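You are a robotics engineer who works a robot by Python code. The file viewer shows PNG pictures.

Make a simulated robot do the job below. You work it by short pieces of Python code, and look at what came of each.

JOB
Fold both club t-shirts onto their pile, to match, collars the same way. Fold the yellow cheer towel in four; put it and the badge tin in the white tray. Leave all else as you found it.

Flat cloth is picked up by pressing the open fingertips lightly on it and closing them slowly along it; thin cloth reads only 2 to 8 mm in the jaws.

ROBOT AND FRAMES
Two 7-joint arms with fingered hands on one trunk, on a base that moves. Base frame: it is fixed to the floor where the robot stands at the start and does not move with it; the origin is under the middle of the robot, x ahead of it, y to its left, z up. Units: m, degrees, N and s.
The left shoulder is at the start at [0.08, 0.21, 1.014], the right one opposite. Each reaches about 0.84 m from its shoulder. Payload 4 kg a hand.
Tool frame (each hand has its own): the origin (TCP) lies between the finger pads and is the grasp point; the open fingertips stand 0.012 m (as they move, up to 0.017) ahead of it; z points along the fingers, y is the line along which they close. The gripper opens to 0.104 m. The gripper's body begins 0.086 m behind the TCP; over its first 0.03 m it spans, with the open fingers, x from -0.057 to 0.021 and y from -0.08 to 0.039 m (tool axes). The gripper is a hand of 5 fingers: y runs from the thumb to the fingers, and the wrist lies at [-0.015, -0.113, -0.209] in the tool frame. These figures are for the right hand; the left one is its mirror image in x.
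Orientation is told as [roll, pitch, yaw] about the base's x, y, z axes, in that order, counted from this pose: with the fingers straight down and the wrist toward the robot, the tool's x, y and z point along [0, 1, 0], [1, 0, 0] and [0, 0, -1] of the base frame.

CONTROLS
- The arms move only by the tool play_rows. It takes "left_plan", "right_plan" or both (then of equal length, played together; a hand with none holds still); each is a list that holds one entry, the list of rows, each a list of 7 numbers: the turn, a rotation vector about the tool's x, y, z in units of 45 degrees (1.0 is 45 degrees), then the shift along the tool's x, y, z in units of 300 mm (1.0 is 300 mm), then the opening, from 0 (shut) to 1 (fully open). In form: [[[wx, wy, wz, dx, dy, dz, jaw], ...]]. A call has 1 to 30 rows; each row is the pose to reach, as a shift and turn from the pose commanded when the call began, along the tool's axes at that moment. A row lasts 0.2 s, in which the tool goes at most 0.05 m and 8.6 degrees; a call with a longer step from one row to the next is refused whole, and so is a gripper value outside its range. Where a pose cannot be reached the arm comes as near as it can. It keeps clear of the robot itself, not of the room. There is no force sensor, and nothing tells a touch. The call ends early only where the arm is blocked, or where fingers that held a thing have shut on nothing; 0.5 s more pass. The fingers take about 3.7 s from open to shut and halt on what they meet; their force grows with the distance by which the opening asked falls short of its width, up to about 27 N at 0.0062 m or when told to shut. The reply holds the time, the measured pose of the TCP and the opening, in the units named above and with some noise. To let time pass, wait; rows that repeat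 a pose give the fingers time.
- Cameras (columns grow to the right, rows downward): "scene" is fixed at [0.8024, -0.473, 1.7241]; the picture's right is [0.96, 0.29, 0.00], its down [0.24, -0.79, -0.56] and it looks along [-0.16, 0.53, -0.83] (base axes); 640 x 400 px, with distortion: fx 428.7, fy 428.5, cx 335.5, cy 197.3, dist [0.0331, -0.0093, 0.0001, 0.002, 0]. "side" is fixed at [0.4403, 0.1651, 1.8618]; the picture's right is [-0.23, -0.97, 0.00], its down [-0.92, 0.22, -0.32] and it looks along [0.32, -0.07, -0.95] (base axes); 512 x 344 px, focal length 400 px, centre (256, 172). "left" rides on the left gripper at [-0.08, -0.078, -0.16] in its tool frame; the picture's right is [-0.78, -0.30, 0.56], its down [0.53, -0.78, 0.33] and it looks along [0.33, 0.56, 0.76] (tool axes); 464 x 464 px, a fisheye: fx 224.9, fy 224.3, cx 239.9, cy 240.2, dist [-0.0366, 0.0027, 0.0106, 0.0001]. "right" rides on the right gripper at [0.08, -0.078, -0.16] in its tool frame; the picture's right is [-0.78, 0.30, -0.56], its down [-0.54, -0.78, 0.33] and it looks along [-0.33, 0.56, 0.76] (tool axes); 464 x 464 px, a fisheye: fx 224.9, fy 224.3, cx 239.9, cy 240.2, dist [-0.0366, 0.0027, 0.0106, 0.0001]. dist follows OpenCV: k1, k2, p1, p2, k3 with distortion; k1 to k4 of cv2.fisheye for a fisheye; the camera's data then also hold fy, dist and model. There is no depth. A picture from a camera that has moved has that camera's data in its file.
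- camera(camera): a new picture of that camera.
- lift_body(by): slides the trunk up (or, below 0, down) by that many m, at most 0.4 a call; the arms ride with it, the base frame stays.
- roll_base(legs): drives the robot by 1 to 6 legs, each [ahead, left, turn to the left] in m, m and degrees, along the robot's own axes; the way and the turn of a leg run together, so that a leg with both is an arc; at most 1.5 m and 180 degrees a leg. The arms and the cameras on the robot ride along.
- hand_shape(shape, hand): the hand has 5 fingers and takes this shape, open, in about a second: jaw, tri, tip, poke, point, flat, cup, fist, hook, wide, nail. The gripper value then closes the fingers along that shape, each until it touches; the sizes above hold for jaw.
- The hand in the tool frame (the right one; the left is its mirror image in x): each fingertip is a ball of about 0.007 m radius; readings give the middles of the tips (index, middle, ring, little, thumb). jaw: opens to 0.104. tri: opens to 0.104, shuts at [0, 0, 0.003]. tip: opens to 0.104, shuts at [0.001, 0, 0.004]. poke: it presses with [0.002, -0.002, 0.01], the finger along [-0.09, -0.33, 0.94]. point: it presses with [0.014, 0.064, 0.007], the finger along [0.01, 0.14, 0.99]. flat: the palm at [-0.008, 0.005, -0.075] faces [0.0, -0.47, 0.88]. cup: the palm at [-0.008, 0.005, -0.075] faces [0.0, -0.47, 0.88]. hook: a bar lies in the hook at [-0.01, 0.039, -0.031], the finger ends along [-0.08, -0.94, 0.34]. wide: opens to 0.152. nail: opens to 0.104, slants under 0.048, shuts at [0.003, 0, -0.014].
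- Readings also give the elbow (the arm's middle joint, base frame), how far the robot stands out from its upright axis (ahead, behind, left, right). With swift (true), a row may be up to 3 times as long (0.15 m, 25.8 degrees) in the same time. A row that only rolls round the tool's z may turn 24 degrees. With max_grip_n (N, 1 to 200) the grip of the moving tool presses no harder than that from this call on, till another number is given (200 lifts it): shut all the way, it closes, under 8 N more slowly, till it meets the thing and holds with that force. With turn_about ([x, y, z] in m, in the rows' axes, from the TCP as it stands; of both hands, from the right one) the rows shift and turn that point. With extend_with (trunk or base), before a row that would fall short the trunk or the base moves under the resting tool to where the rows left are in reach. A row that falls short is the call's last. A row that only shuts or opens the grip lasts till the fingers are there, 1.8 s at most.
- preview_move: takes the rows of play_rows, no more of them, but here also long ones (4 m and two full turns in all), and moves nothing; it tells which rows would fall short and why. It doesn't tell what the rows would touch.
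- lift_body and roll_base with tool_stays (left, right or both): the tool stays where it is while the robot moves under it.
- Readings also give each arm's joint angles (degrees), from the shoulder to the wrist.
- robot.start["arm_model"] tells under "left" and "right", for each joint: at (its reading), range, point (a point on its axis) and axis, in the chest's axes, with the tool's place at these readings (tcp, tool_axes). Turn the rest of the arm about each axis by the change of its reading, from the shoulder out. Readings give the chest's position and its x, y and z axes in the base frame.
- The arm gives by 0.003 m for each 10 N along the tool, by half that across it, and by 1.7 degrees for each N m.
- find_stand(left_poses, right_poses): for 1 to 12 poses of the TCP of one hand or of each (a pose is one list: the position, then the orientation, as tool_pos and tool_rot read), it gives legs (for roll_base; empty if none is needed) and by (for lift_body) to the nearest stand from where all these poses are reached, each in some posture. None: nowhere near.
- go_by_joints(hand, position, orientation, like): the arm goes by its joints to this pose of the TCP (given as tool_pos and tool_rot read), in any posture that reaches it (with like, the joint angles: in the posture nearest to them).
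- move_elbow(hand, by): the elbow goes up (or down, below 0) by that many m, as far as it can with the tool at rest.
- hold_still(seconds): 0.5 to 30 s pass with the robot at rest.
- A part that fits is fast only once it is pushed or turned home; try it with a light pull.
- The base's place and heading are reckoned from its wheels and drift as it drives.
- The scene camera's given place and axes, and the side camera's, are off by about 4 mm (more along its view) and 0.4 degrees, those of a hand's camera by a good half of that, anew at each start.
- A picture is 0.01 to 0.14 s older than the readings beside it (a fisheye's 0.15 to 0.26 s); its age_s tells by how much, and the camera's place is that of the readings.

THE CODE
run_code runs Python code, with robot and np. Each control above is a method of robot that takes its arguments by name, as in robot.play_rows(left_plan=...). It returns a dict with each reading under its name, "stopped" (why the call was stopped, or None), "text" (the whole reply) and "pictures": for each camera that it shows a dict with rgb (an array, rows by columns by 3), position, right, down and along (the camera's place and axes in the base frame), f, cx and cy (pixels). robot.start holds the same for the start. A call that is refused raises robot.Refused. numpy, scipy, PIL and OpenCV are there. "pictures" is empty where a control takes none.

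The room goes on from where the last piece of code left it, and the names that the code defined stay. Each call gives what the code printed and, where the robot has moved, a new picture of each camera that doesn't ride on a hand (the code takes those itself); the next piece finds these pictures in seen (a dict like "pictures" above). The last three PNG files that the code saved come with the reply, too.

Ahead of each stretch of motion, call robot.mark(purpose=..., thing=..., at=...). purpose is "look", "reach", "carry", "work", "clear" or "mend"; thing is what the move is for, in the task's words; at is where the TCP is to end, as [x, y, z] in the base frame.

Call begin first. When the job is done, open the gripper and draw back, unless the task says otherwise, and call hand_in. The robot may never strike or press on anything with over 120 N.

Request:
begin()

```text
The code runs in /workdir/runs/start0.
clock: 0.0
left_tool_pos: [0.423, 0.065, 0.9635]
left_tool_rot: [0.1, 0.1, 0.0]
left_finger_gap: 0.1037
left_shape: jaw
left_fingertips: [[-0.0058, 0.0575, 0.003], [0.0102, 0.0591, 0.0043], [0.028, 0.06, -0.0004], [0.0434, 0.0567, -0.019], [0.0001, -0.0598, 0.0023]]
left_joint angles: [-75.7, 87.3, 48.3, 111.2, -81.8, -98.7, -29.9]
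left_elbow: [0.139, -0.083, 0.987]
right_tool_pos: [0.4191, -0.2467, 1.031]
right_tool_rot: [0.1, 0.4, 0.2]
right_finger_gap: 0.1037
right_shape: jaw
right_fingertips: [[0.006, 0.0572, 0.0028], [-0.0111, 0.0587, 0.004], [-0.0279, 0.0588, -0.0005], [-0.0434, 0.0566, -0.0185], [0.0003, -0.0595, 0.0026]]
right_joint angles: [60.2, 99.9, -40.6, 107.1, 86.5, -109.4, 45.1]
right_elbow: [0.217, -0.475, 1.051]
trunk travel left (down, up): [-0.389, 0.451]
robot x, y, heading: [-0.0004, -0.0013, 0.2]
stands out: [0.5, 0.27, 0.29, 0.55]
chest position: [0.0021, -0.0015, 1.014]
chest axes: [[1.0, 0.0001, -0.002], [-0.0001, 1.0, 0.0015], [0.002, -0.0015, 1.0]]
at 0 s; pictures: scene, side
```

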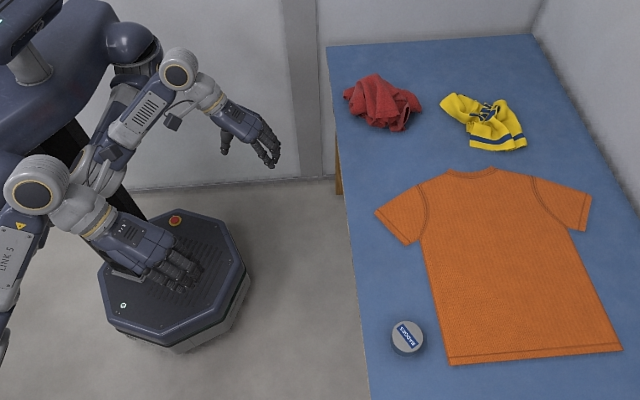

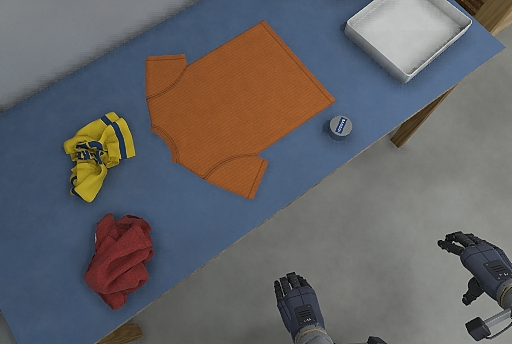

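```python
import cv2, json
from PIL import Image
print(robot.start.keys())
for k,v in robot.start['pictures'].items():
    print(k,{a:(b if a!='rgb' else b.shape) for a,b in v.items()})
def save(p,name,s=2):
    im=p['rgb'] if isinstance(p,dict) else p
    im=cv2.resize(np.asarray(im).astype(np.uint8),None,fx=s,fy=s,interpolation=cv2.INTER_CUBIC)
    Image.fromarray(im).save(name)
L=robot.camera(camera='left'); R=robot.camera(camera='right')
print(L['text'])
save(L['pictures']['left'],'l.png');save(R['pictures']['right'],'r.png')
save(robot.start['pictures']['side'],'side.png',3)
print({a:(b if a!='rgb' else b.shape) for a,b in L['pictures']['left'].items()})
print(robot.start['arm_model'])
```

```text
dict_keys(['stopped', 'text', 'clock', 'left_tool_pos', 'left_tool_rot', 'left_finger_gap', 'left_shape', 'left_fingertips', 'left_joint angles', 'left_elbow', 'right_tool_pos', 'right_tool_rot', 'right_finger_gap', 'right_shape', 'right_fingertips', 'right_joint angles', 'right_elbow', 'trunk travel left (down, up)', 'robot x, y, heading', 'stands out', 'chest position', 'chest axes', 'pictures', 'arm_model'])
scene {'position': array([ 0.8024, -0.473 ,  1.7241]), 'right': array([0.9557, 0.2944, 0.    ]), 'down': array([ 0.2446, -0.7941, -0.5564]), 'along': array([-0.1638,  0.5318, -0.8309]), 'f': 428.7, 'cx': 335.5, 'cy': 197.3, 'fy': 428.5, 'dist': array([ 0.0331, -0.0093,  0.0001,  0.002 ,  0.    ]), 'model': 'radial', 'age_s': 0.024, 'rgb': (400, 640, 3)}
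right {'position': array([ 0.3421, -0.1678,  1.1927]), 'right': array([ 0.3024, -0.7752,  0.5545]), 'down': array([-0.7777, -0.5371, -0.3267]), 'along': array([ 0.5512, -0.3325, -0.7653]), 'f': 224.9, 'cx': 239.9, 'cy': 240.2, 'fy': 224.3, 'dist': array([-0.0366,  0.0027,  0.0106,  0.0001]), 'model': 'fisheye', 'age_s': 0.211, 'rgb': (464, 464, 3)}
left {'position': array([ 0.3452, -0.0158,  1.1239]), 'right': array([-0.2971, -0.7763, -0.5558]), 'down': array([-0.7771,  0.5349, -0.3316]), 'along': array([ 0.5548,  0.3334, -0.7623]), 'f': 224.9, 'cx': 239.9, 'cy': 240.2, 'fy': 224.3, 'dist': array([-0.0366,  0.0027,  0.0106,  0.0001]), 'model': 'fisheye', 'age_s': 0.238, 'rgb': (464, 464, 3)}
side {'position': array([0.4403, 0.1651, 1.8618]), 'right': array([-0.229 , -0.9734,  0.    ]), 'down': array([-0.9209,  0.2167, -0.3239]), 'along': array([ 0.3153, -0.0742, -0.9461]), 'f': 399.9, 'cx': 256.0, 'cy': 172.0, 'age_s': 0.038, 'rgb': (344, 512, 3)}
taken
{'position': array([ 0.3452, -0.0158,  1.1239]), 'right': array([-0.2971, -0.7763, -0.5558]), 'down': array([-0.7771,  0.5349, -0.3316]), 'along': array([ 0.5548,  0.3334, -0.7623]), 'f': 224.9, 'cx': 239.9, 'cy': 240.2, 'fy': 224.3, 'dist': array([-0.0366,  0.0027,  0.0106,  0.0001]), 'model': 'fisheye', 'age_s': 0.238, 'rgb': (464, 464, 3)}
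{'left': {'at': [-75.68, 87.28, 48.33, 111.17, -81.76, -98.69, -29.88], 'range': [[-107.0, 107.0], [-66.0, 124.0], [-147.0, 147.0], [2.0, 147.0], [-164.0, 164.0], [-115.0, 115.0], [-172.0, 172.0]], 'point': [[0.0778, 0.2117, 0.0699], [0.078, 0.2116, -0.0001], [0.1002, 0.1244, -0.0042], [0.1375, -0.0819, -0.027], [0.1844, -0.0176, 0.0301], [0.3051, 0.0833, 0.1601], [0.3474, 0.0832, 0.1043]], 'axis': [[-0.002, 0.0015, 1.0], [-0.9689, -0.2473, -0.0016], [-0.2471, 0.9679, 0.0456], [-0.6369, -0.1976, 0.7452], [-0.5918, -0.4942, -0.6368], [0.3977, -0.8662, 0.3026], [-0.6037, 0.0013, 0.7972]], 'slides': [False, False, False, False, False, False, False], 'tcp': [0.4191, 0.0679, -0.0489], 'tool_axes': [[-0.0007, 1.0, -0.0021], [1.0, 0.0007, 0.0024], [0.0024, -0.0021, -1.0]]}, 'right': {'at': [60.18, 99.9, -40.61, 107.11, 86.5, -109.38, 45.06], 'range': [[-107.0, 107.0], [-66.0, 124.0], [-147.0, 147.0], [2.0, 147.0], [-164.0, 164.0], [-115.0, 115.0], [-172.0, 172.0]], 'point': [[0.0778, -0.2083, 0.0706], [0.078, -0.2084, 0.0006], [0.122, -0.2853, 0.0162], [0.2149, -0.4735, 0.0379], [0.2345, -0.3955, 0.0939], [0.3023, -0.2588, 0.2293], [0.3442, -0.2587, 0.1732]], 'axis': [[0.002, -0.0015, -1.0], [-0.8676, -0.4973, -0.001], [0.4896, -0.8544, 0.1742], [-0.7155, -0.2795, 0.6403], [0.3323, 0.67, 0.6638], [0.5697, -0.7035, 0.4249], [0.5988, 0.0013, -0.8009]], 'slides': [False, False, False, False, False, False, False], 'tcp': [0.4149, -0.2436, 0.0196], 'tool_axes': [[-0.004, 1.0, -0.0014], [1.0, 0.0039, -0.0038], [-0.0037, -0.0014, -1.0]]}}
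at 0 s; pictures: l.png, r.png, side.png
```

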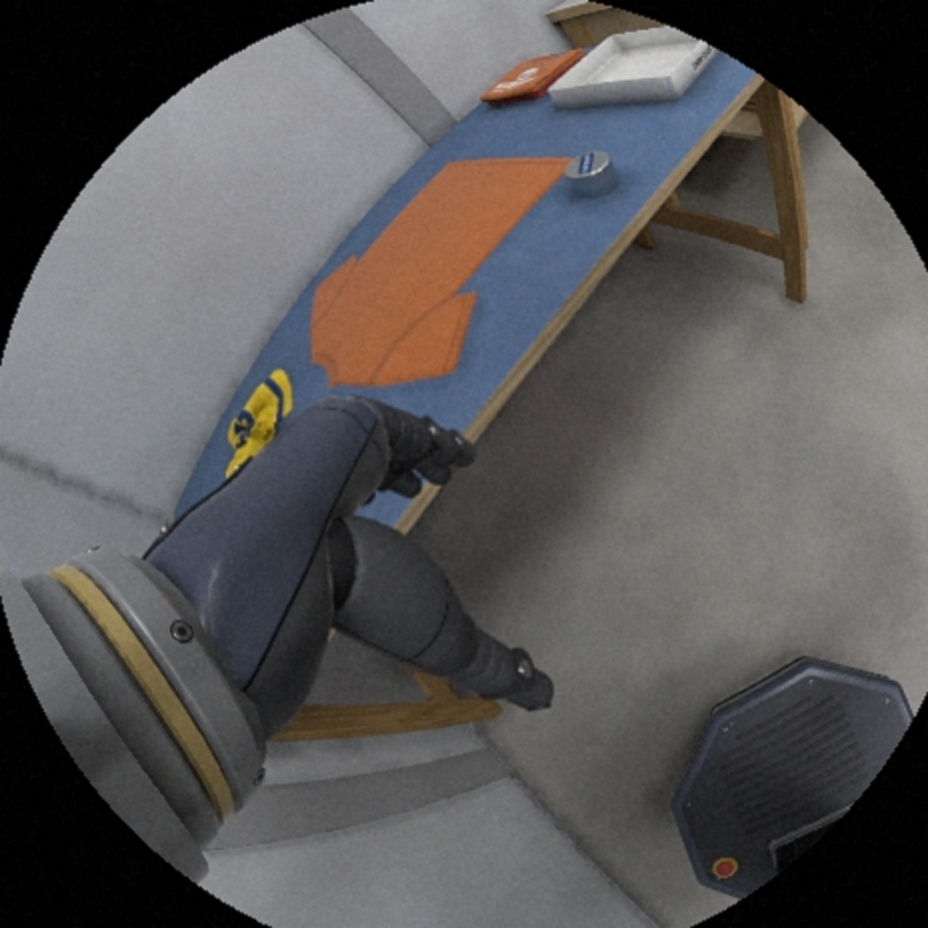

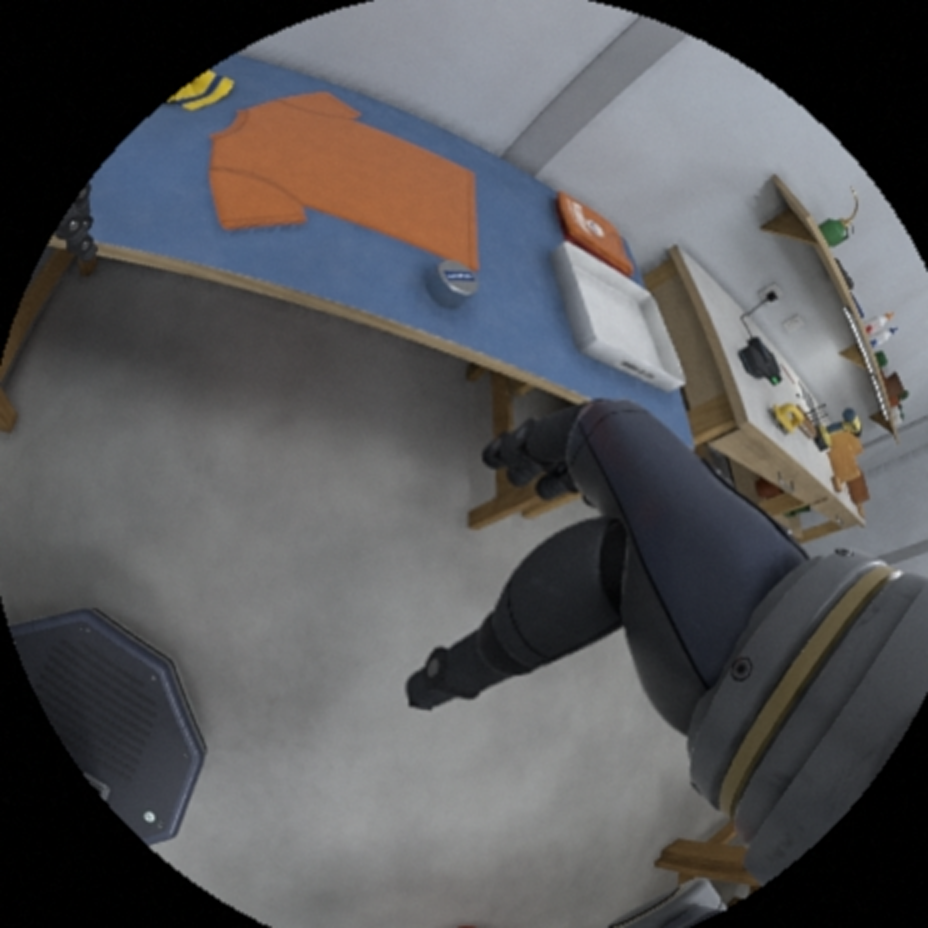

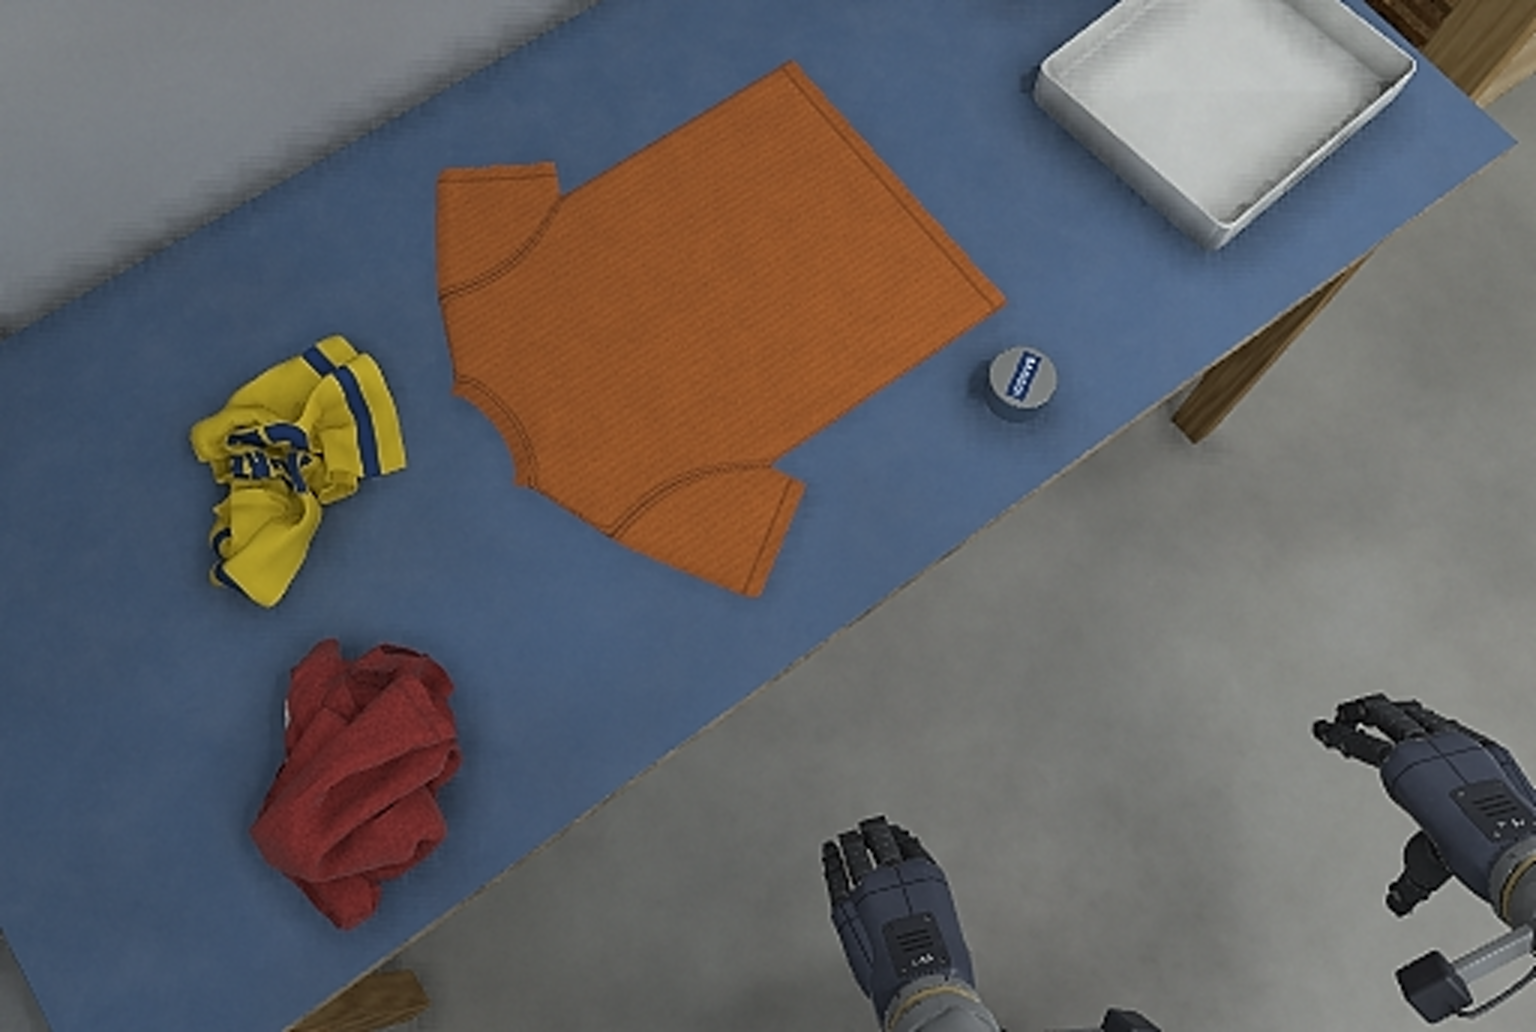

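```python
from scipy.spatial.transform import Rotation as Rot
def camR(p): return np.array([p['right'],p['down'],p['along']],float)
def project(p,X):
    X=np.atleast_2d(np.asarray(X,float)); c=(X-np.asarray(p['position']))@camR(p).T
    m=p.get('model'); f=p['f']; fy=p.get('fy',f)
    if m=='fisheye':
        r=np.hypot(c[:,0],c[:,1]); th=np.arctan2(r,c[:,2]); k=p['dist']
        td=th*(1+k[0]*th**2+k[1]*th**4+k[2]*th**6+k[3]*th**8)
        s=td/np.maximum(r,1e-9); x=c[:,0]*s;y=c[:,1]*s
    else:
        z=np.maximum(c[:,2],1e-6); x=c[:,0]/z;y=c[:,1]/z
        if m=='radial':
            k1,k2,p1,p2,k3=p['dist']; r2=x*x+y*y; g=1+k1*r2+k2*r2**2+k3*r2**3
            g=np.where(r2>2,10,g)
            x,y=x*g+2*p1*x*y+p2*(r2+2*x*x), y*g+p1*(r2+2*y*y)+2*p2*x*y
    return np.stack([f*x+p['cx'],fy*y+p['cy']],1)
def ray(p,uv):
    uv=np.atleast_2d(np.asarray(uv,float)); f=p['f']; fy=p.get('fy',f); m=p.get('model')
    x=(uv[:,0]-p['cx'])/f;y=(uv[:,1]-p['cy'])/fy
    if m=='fisheye':
        td=np.hypot(x,y); k=p['dist']; th=td.copy()
        for i in range(30):
            g=th*(1+k[0]*th**2+k[1]*th**4+k[2]*th**6+k[3]*th**8)-td
            dg=1+3*k[0]*th**2+5*k[1]*th**4+7*k[2]*th**6+9*k[3]*th**8
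            th=th-g/dg
        s=np.sin(th)/np.maximum(td,1e-9); d=np.stack([x*s,y*s,np.cos(th)],1)
    else:
        if m=='radial':
            K=np.array([[f,0,p['cx']],[0,fy,p['cy']],[0,0,1]])
            u=cv2.undistortPoints(uv.reshape(-1,1,2),K,np.asarray(p['dist'])).reshape(-1,2); x,y=u[:,0],u[:,1]
        d=np.stack([x,y,np.ones_like(x)],1); d/=np.linalg.norm(d,axis=1)[:,None]
    return d@camR(p)
def onplane(p,uv,z):
    d=ray(p,uv); o=np.asarray(p['position']); t=(z-o[2])/d[:,2]; return o+d*t[:,None]
def tri(obs):
    A=np.zeros((3,3));b=np.zeros(3)
    for p,uv in obs:
        d=ray(p,uv)[0];M=np.eye(3)-np.outer(d,d);A+=M;b+=M@np.asarray(p['position'])
    X=np.linalg.solve(A,b)
    return X,[float(np.linalg.norm(project(p,X)[0]-np.asarray(uv))) for p,uv in obs]
P0=robot.start['pictures']
sc,sd=P0['scene'],P0['side']
pairs={'hemN':((449,365),(1006/3,301/3)),'hemF':((623,350),(792/3,60/3)),'slN_top':((374,213),(759/3,598/3)),'slN_bot':((407,246),(806/3,485/3)),'slF_top':((592,195),(439/3,169/3)),'slF_bot':((585,232),(555/3,162/3)),'tin':((407,335),(1022/3,377/3))}
for k,(a,b) in pairs.items():
    print(k,tri([(sc,a),(sd,(b[0]-.33,b[1]-.33))]))
save(sc,'scene.png',3)
```

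```text
hemN (array([ 0.96561532, -0.20415475,  0.78965536]), [0.5204909105427916, 0.3489186165926869])
hemF (array([ 1.30524772, -0.0640622 ,  0.78655343]), [0.058287630935045576, 0.027505134682806617])
slN_top (array([0.72499752, 0.10871662, 0.78662521]), [0.609644215308161, 0.5704828127798652])
slN_bot (array([0.82430903, 0.04001846, 0.78670161]), [1.022939449660712, 0.8663729411006817])
slF_top (array([1.25376219, 0.32991411, 0.78751127]), [0.07549249499728661, 0.07292607471833974])
slF_bot (array([1.23586228, 0.2099069 , 0.7859101 ]), [0.0368145040934692, 0.027647914247501015])
tin (array([ 0.86721934, -0.18233066,  0.82619665]), [0.014178643978891037, 0.017104411805758463])
at 0 s; pictures: scene.png
```

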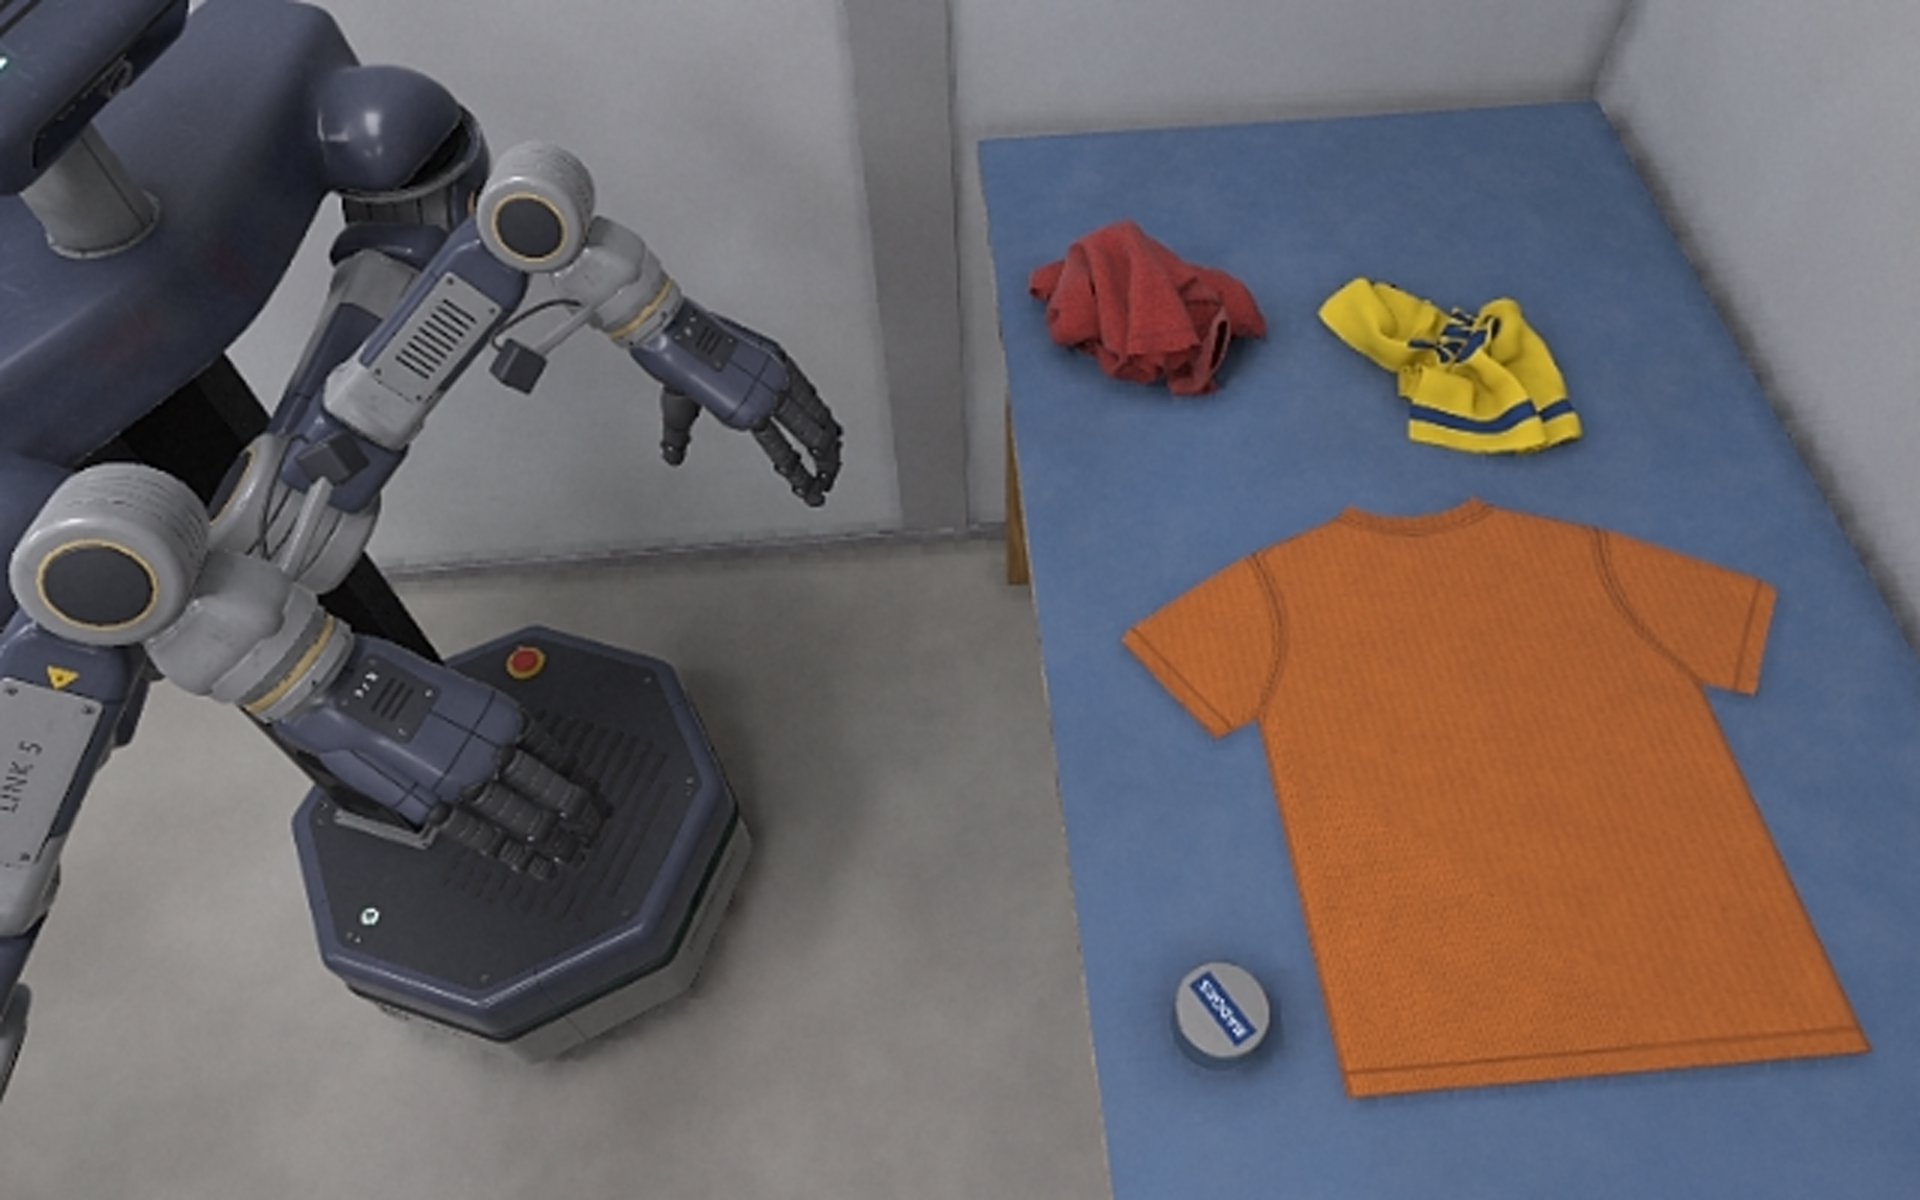

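```python
ZT=0.784
e=onplane(sc,[(978/3,141/3),(1112/3,1199/3),(1598/3,101/3),(1919/3,660/3)],ZT);print(e)
e2=onplane(sd,[(1518/3,143/3),(285/3,1030/3),(597/3,0),(0,340/3),(0,925/3),(50/3,1030/3),(1360/3,0)],ZT);print(e2)
d=e[0]-e[1];print(np.degrees(np.arctan2(d[1],d[0])))
d=e2[1]-e2[0];print(np.degrees(np.arctan2(d[1],d[0])))
```

```text
[[ 0.40269026  0.71269281  0.784     ]
 [ 0.82672515 -0.31507402  0.784     ]
 [ 1.07115769  0.98798869  0.784     ]
 [ 1.36537546  0.28753048  0.784     ]]
[[ 1.02478967 -0.7912087   0.784     ]
 [ 0.45316036  0.5729584   0.784     ]
 [ 1.43425602  0.12681254  0.784     ]
 [ 1.15636316  0.78538203  0.784     ]
 [ 0.59122408  0.80045108  0.784     ]
 [ 0.497725    0.76238732  0.784     ]
 [ 1.23969043 -0.70021863  0.784     ]]
112.42000985467892
112.73523081993442
at 0 s; pictures: none, as the robot has not moved
```

```python
TH=np.radians(22.55)
RT=np.array([[np.cos(TH),-np.sin(TH),0],[np.sin(TH),np.cos(TH),0],[0,0,1]])
def T2B(p): return np.asarray(p,float)@RT.T
def B2T(p): return np.asarray(p,float)@RT
def ortho(p,u0=0.55,u1=1.45,v0=-1.2,v1=0.6,z=None,res=0.0012,grid=0.1,name=None,marks=None,gain=1.0):
    z=ZT if z is None else z
    us=np.arange(u1,u0,-res);vs=np.arange(v1,v0,-res)
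    V,U=np.meshgrid(vs,us);X=T2B(np.stack([U.ravel(),V.ravel(),np.full(U.size,z)],1))
    uv=project(p,X).astype(np.float32)
    im=cv2.remap(np.asarray(p['rgb']).astype(np.uint8),uv[:,0].reshape(U.shape),uv[:,1].reshape(U.shape),cv2.INTER_CUBIC)
    if gain!=1: im=np.clip(im.astype(float)*gain,0,255).astype(np.uint8)
    if grid:
        ov=im.copy()
        for u in np.arange(np.ceil(u0/grid)*grid,u1,grid):
            r=int(round((u1-u)/res));cv2.line(ov,(0,r),(im.shape[1],r),(255,255,255),1)
        for v in np.arange(np.ceil(v0/grid)*grid,v1,grid):
            c=int(round((v1-v)/res));cv2.line(ov,(c,0),(c,im.shape[0]),(255,255,255),1)
        im=cv2.addWeighted(ov,0.3,im,0.7,0)
        for u in np.arange(np.ceil(u0/grid)*grid,u1,grid):
            r=int(round((u1-u)/res));cv2.putText(im,'%.2f'%u,(2,r-2),0,0.45,(255,255,0),1)
        for v in np.arange(np.ceil(v0/grid)*grid,v1,grid):
            c=int(round((v1-v)/res));cv2.putText(im,'%.2f'%v,(c+2,12),0,0.45,(255,255,0),1)
    if marks is not None:
        for m in marks: cv2.drawMarker(im,(int((v1-m[1])/res),int((u1-m[0])/res)),(0,255,0),cv2.MARKER_CROSS,12,1)
    if name: Image.fromarray(im).save(name)
    return im
ortho(sd,name='o1.png');ortho(P0['right'],name='o2.png');ortho(P0['left'],name='o3.png')
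for k,(a,b) in pairs.items():
    print(k,B2T(tri([(sc,a),(sd,(b[0]-.33,b[1]-.33))])[0]).round(3))
```

```text
hemN [ 0.813 -0.559  0.79 ]
hemF [ 1.181 -0.56   0.787]
slN_top [ 0.711 -0.178  0.787]
slN_bot [ 0.777 -0.279  0.787]
slF_top [ 1.284 -0.176  0.788]
slF_bot [ 1.222 -0.28   0.786]
tin [ 0.731 -0.501  0.826]
at 0 s; pictures: o1.png, o2.png, o3.png
```

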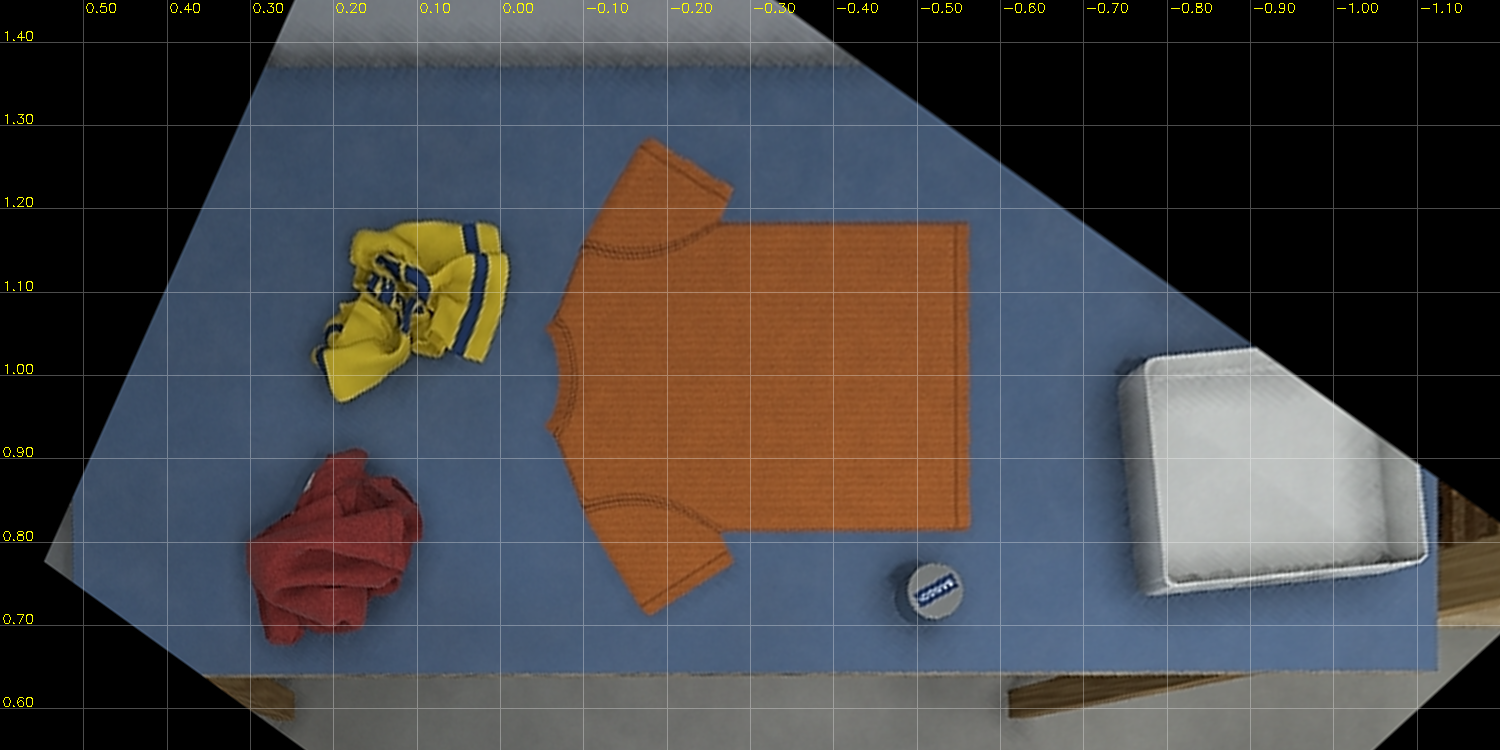

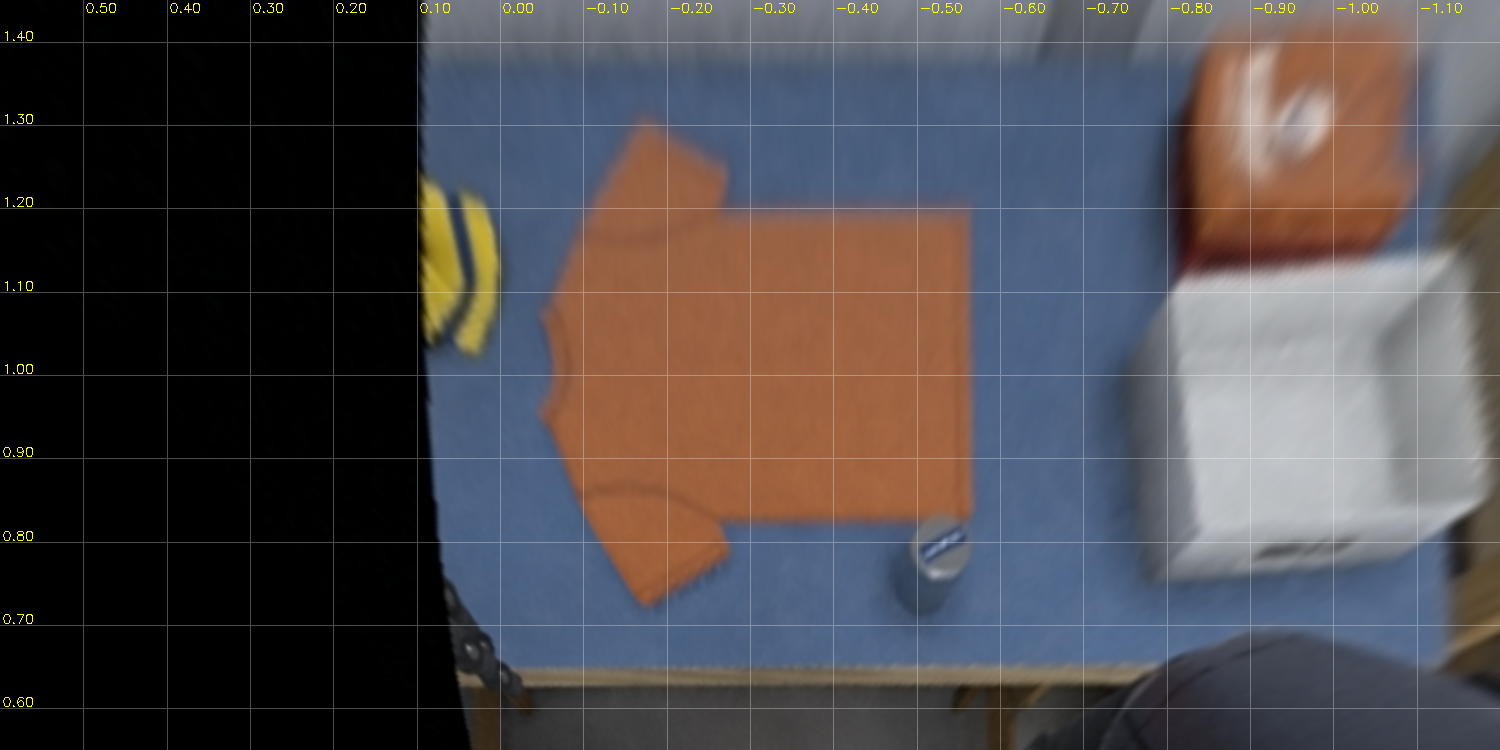

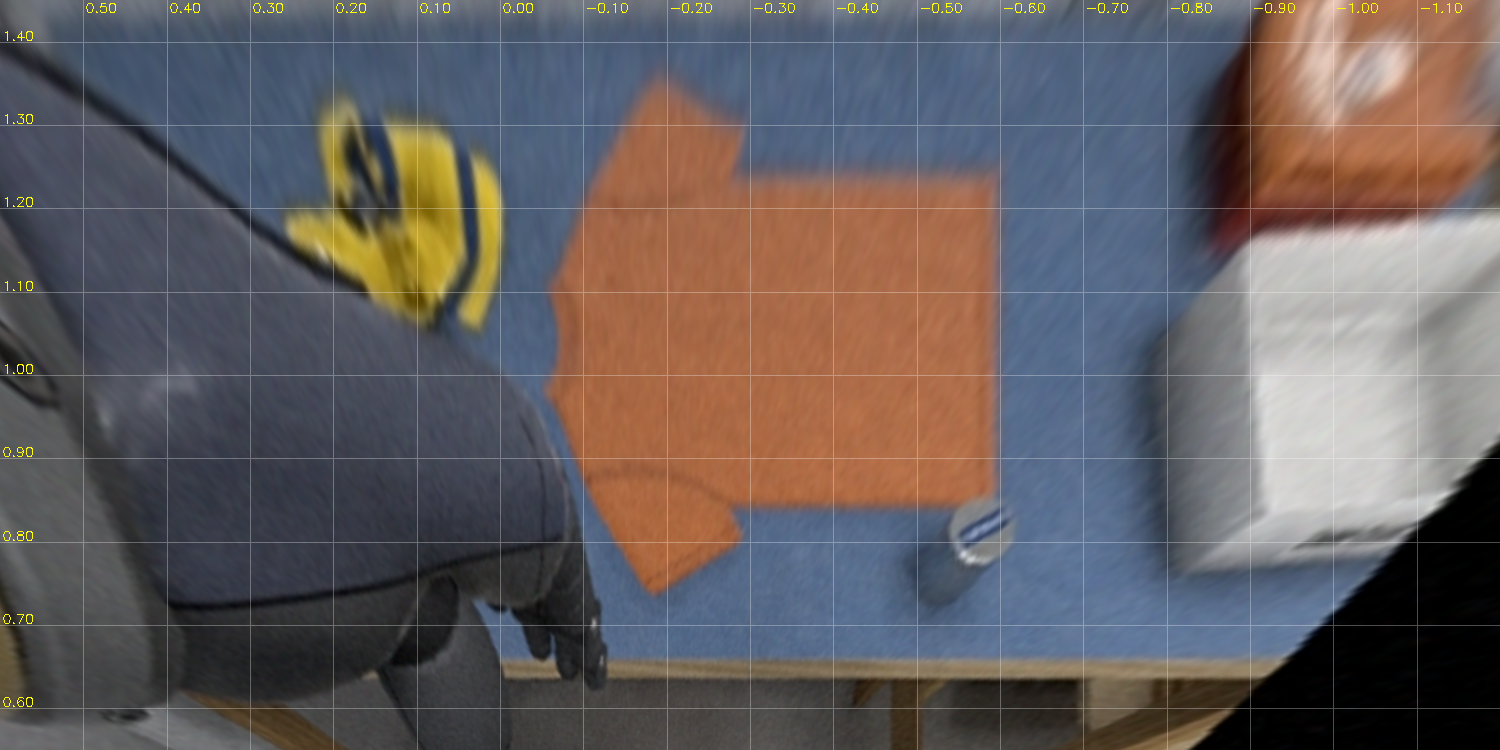

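```python
ortho(P0['right'],u0=-0.3,u1=1.5,v0=-1.5,v1=0.9,z=0,res=0.002,name='o2.png',gain=1.4)
ortho(P0['left'],u0=-0.3,u1=1.5,v0=-1.5,v1=0.9,z=0,res=0.002,name='o3.png',gain=1.4)
print(B2T(onplane(sd,[(1195/3,440/3),(1172/3,420/3),(430/3,1005/3),(412/3,970/3)],0)))
print(B2T(onplane(sc,[(1008/3,585/3),(1028/3,585/3)],0)))
for nm,uv in {'r':[(470/2,528/2),(523/2,517/2),(10/2,430/2)]}.items(): print(B2T(onplane(P0['right'],uv,0)))
print(B2T(onplane(P0['left'],[(800/2,302/2),(500/2,715/2)],0)))
def pose_R(rpy):
    R0=np.array([[0,1,0],[1,0,0],[0,0,-1.]]).T
    return Rot.from_euler('xyz',rpy,degrees=True).as_matrix()@R0
def R_rpy(R):
    R0=np.array([[0,1,0],[1,0,0],[0,0,-1.]]).T
    return Rot.from_matrix(R@R0.T).as_euler('xyz',degrees=True)
def stand(lp,rp):
    kw={}
    if lp: kw['left_poses']=[list(T2B(p[:3]))+list(R_rpy(RT@pose_R(p[3:]))) for p in lp]
    if rp: kw['right_poses']=[list(T2B(p[:3]))+list(R_rpy(RT@pose_R(p[3:]))) for p in rp]
    r=robot.find_stand(**kw); return r
print(stand([[0.73,-0.19,0.8,0,0,0],[1.26,-0.19,0.8,0,0,0]],[[0.83,-0.54,0.8,0,0,0],[1.17,-0.54,0.8,0,0,0]]))
```

```text
[[ 6.77569326e-01 -1.04867429e+00  2.22044605e-16]
 [ 7.27355132e-01 -1.04192980e+00  0.00000000e+00]
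 [ 6.68031379e-01  4.40585910e-01  0.00000000e+00]
 [ 7.24071589e-01  4.37708054e-01  0.00000000e+00]]
[[ 6.72627710e-01  4.18062748e-01 -2.22044605e-16]
 [ 7.04863302e-01  4.14998377e-01  0.00000000e+00]]
[[ 0.66780644 -1.05168309  0.        ]
 [ 0.74247009 -1.27945094  0.        ]
 [ 0.66596893  0.44075492  0.        ]]
[[ 0.68083638 -1.05978026  0.        ]
 [ 0.66949068  0.45550598  0.        ]]
{'stopped': None, 'text': 'legs: [[0.675, 0.0, 0.0], [0.0, 0.0, 15.0]]\nby: 0.2', 'legs': [[0.675, 0.0, 0.0], [0.0, 0.0, 15.0]], 'by': 0.2, 'pictures': {}}
at 0 s; pictures: scene, side, o2.png, o3.png
```

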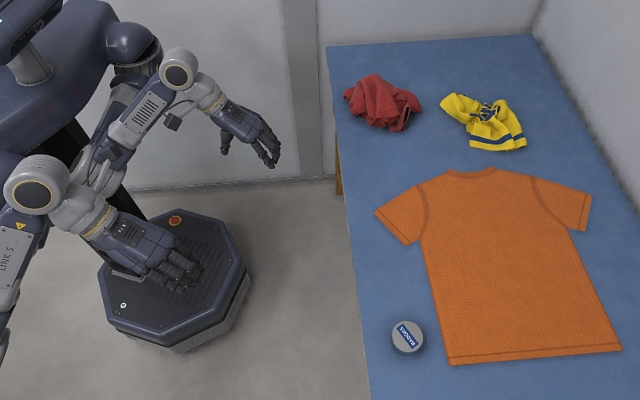

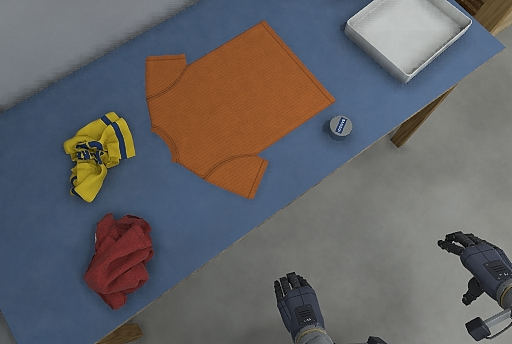

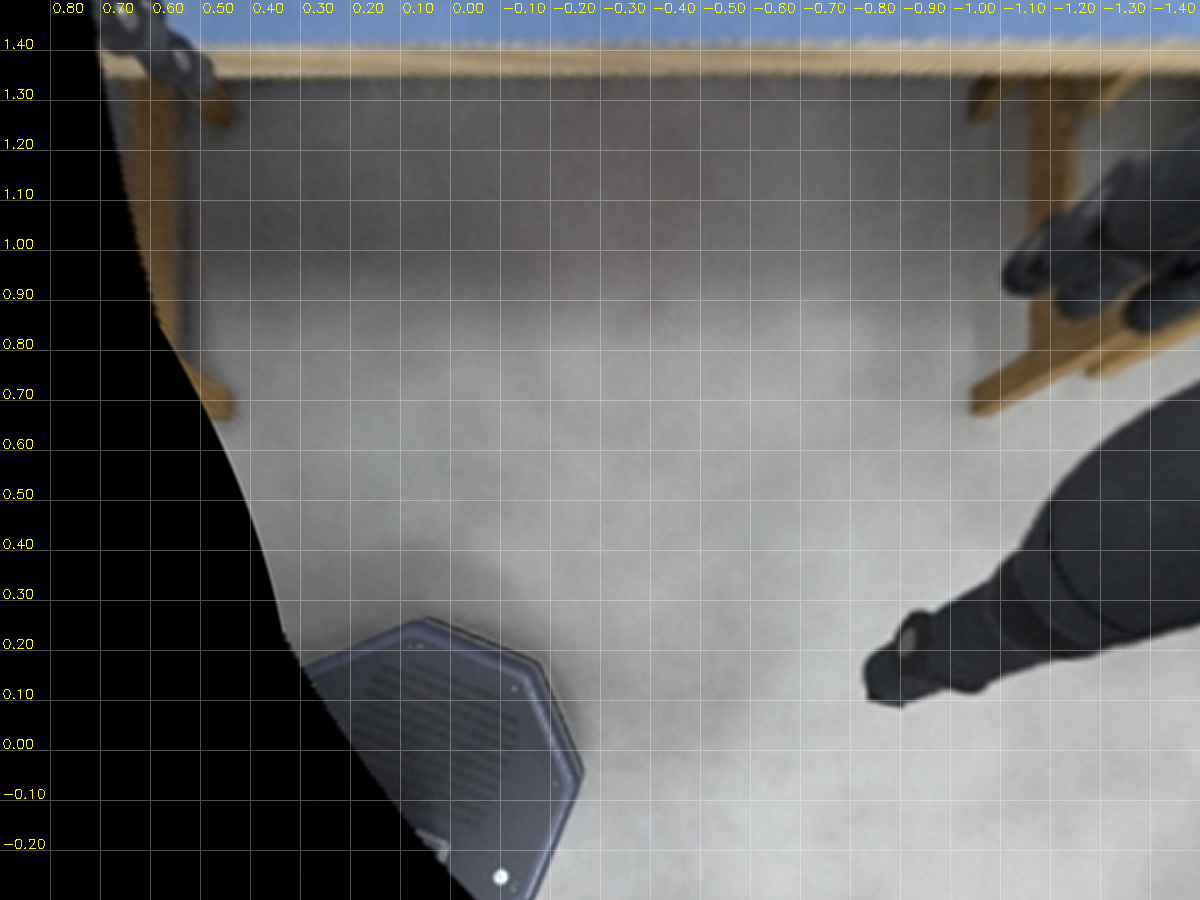

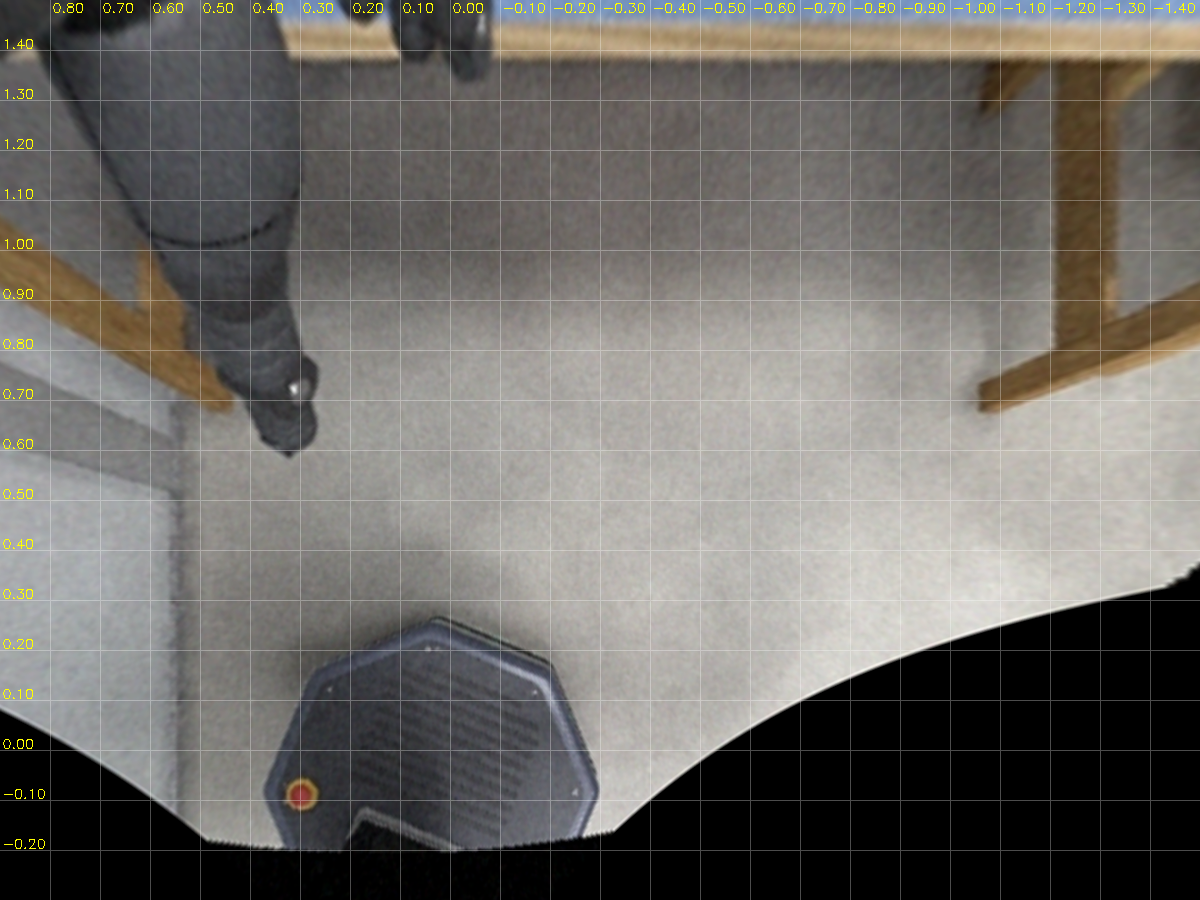

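```python
from scipy.optimize import least_squares
AM=robot.start['arm_model']
def rodr(a,t):
    K=np.array([[0,-a[2],a[1]],[a[2],0,-a[0]],[-a[1],a[0],0]]);return np.eye(3)+np.sin(t)*K+(1-np.cos(t))*K@K
_M={h:dict(at=np.array(AM[h]['at']),rng=np.array(AM[h]['range']),pt=np.array(AM[h]['point']),ax=np.array(AM[h]['axis'])/np.linalg.norm(AM[h]['axis'],axis=1)[:,None],tcp=np.array(AM[h]['tcp']),R=Rot.from_matrix(np.array(AM[h]['tool_axes']).T).as_matrix()) for h in ('left','right')}
def fk(h,q,full=False):
    m=_M[h];R=np.eye(3);t=np.zeros(3);pts=[];axs=[]
    for i in range(7):
        pts.append(R@m['pt'][i]+t);axs.append(R@m['ax'][i])
        Ri=rodr(m['ax'][i],np.radians(q[i]-m['at'][i]));ti=m['pt'][i]-Ri@m['pt'][i]
        t=R@ti+t;R=R@Ri
    p=R@m['tcp']+t;Rt=R@m['R']
    return (p,Rt,np.array(pts),np.array(axs)) if full else (p,Rt)
def ik(h,p,R,q0=None,it=80,marg=3):
    m=_M[h];q=np.array(m['at'] if q0 is None else q0,float);lo=m['rng'][:,0]+marg;hi=m['rng'][:,1]-marg
    for k in range(it):
        pp,RR,pts,axs=fk(h,q,True)
        e=np.r_[p-pp,0.3*Rot.from_matrix(R@RR.T).as_rotvec()]
        if np.linalg.norm(e)<3e-4:break
        J=np.vstack([np.cross(axs,pp-pts).T,0.3*axs.T]);w=np.ones(7)
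        for _ in range(3):
            Jw=J*w;dq=Jw.T@np.linalg.solve(Jw@Jw.T+4e-4*np.eye(6),e)
            bad=((q<=lo+1e-6)&(dq<0))|((q>=hi-1e-6)&(dq>0))
            if not bad.any():break
            w[bad]=0
        dq=np.degrees(dq);s=np.abs(dq).max()
        if s>15:dq*=15/s
        q=np.clip(q+dq,lo,hi)
    return q,np.linalg.norm(e),pts
QS={'right':np.array([30,70,-30,80,60,-80,30.]),'left':np.array([-30,70,30,80,-60,-80,-30.])}
def reach(h,p,rpy):
    for q0 in (_M[h]['at'],QS[h]):
        q,e,pts=ik(h,np.array(p,float),pose_R(rpy),q0)
        if e<1e-3:return q
    return None
print(fk('right',np.zeros(7),True)[2].round(3), fk('right',np.zeros(7))[0])
import time;t=time.time()
for dz in (-0.3,-0.42):
  for rpy in ([0,0,0],[0,-20,0],[0,0,45],[0,0,90]):
    print('dz',dz,rpy)
    for y in (0.1,-0.05,-0.2,-0.35,-0.5):
        print('%5.2f'%y,''.join('#' if reach('right',[x,y,dz],rpy) is not None else '.' for x in np.arange(0.1,0.91,0.05)))
print(time.time()-t)
```

```text
[[ 0.078 -0.208  0.071]
 [ 0.078 -0.208  0.001]
 [ 0.078 -0.209 -0.089]
 [ 0.059 -0.209 -0.299]
 [ 0.079 -0.209 -0.395]
 [ 0.079 -0.209 -0.599]
 [ 0.079 -0.209 -0.669]] [ 0.04422793 -0.19454647 -0.83484879]
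dz -0.3 [0, 0, 0]
 0.10 #############....
-0.05 ..############...
-0.20 .....#########...
-0.35 ....##########...
-0.50 ...#########.....
dz -0.3 [0, -20, 0]
 0.10 #.############...
-0.05 ....###########..
-0.20 ###.###########..
-0.35 ###############..
-0.50 ..############...
dz -0.3 [0, 0, 45]
 0.10 ############.....
-0.05 ...##########....
-0.20 ...##########....
-0.35 .....#######.....
-0.50 ....######.......
dz -0.3 [0, 0, 90]
 0.10 ###########......
-0.05 ..##########.....
-0.20 .##.#######......
-0.35 ....######.......
-0.50 .#.#####.........
dz -0.42 [0, 0, 0]
 0.10 ############.....
-0.05 #############....
-0.20 ##############...
-0.35 #############....
-0.50 ############.....
dz -0.42 [0, -20, 0]
 0.10 #############....
-0.05 ##############...
-0.20 ##############...
-0.35 ##############...
-0.50 .###########.....
dz -0.42 [0, 0, 45]
 0.10 ############.....
-0.05 #############....
-0.20 #############....
-0.35 ....########.....
-0.50 ...#######.......
dz -0.42 [0, 0, 90]
 0.10 ##########.......
-0.05 ###########......
-0.20 ..#########......
-0.35 ....######.......
-0.50 ...#####.........
7.619598627090454
at 0 s; pictures: none, as the robot has not moved
```

```python
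S={'r':robot.start}
def upd(r):
    if 'left_tool_pos' in r: S['r']=r
    return r
def brief(r=None):
    r=r or S['r']
    for h in ('left','right'):
        print(h,'T',B2T(r[h+'_tool_pos']).round(4),'rpyT',R_rpy(RT.T@pose_R(r[h+'_tool_rot'])).round(1),'gap',r[h+'_finger_gap'],'q',r[h+'_joint angles'],'elb',B2T(r[h+'_elbow']).round(2))
    b=r['robot x, y, heading'];print('base T',B2T([b[0],b[1],0])[:2].round(3),round(b[2]-np.degrees(TH),1),'chest z',r['chest position'][2],'clock',r['clock'],'stopped',r['stopped'])
def mark(p,thing,atT): robot.mark(purpose=p,thing=thing,at=[float(x) for x in T2B(atT)])
mark('reach','orange club t-shirt',[1.26,-0.19,0.80])
r=upd(robot.lift_body(by=0.2));brief()
a=robot.camera(camera='scene')['pictures']['scene'];save(a,'a.png',2)
```

```text
left T [ 0.4157 -0.1031  1.163 ] rpyT [  0.1   0.2 -22.6] gap 0.1037 q [-75.6, 87.3, 48.2, 111.0, -81.9, -98.8, -29.8] elb [ 0.1  -0.13  1.19]
right T [ 0.2928 -0.3891  1.2299] rpyT [  0.2   0.5 -22.4] gap 0.1037 q [60.2, 99.9, -40.6, 107.1, 86.6, -109.4, 45.1] elb [ 0.02 -0.52  1.25]
base T [-0.001 -0.001] -22.4 chest z 1.213 clock 3.1 stopped None
at 3 s; pictures: scene, side, a.png
```

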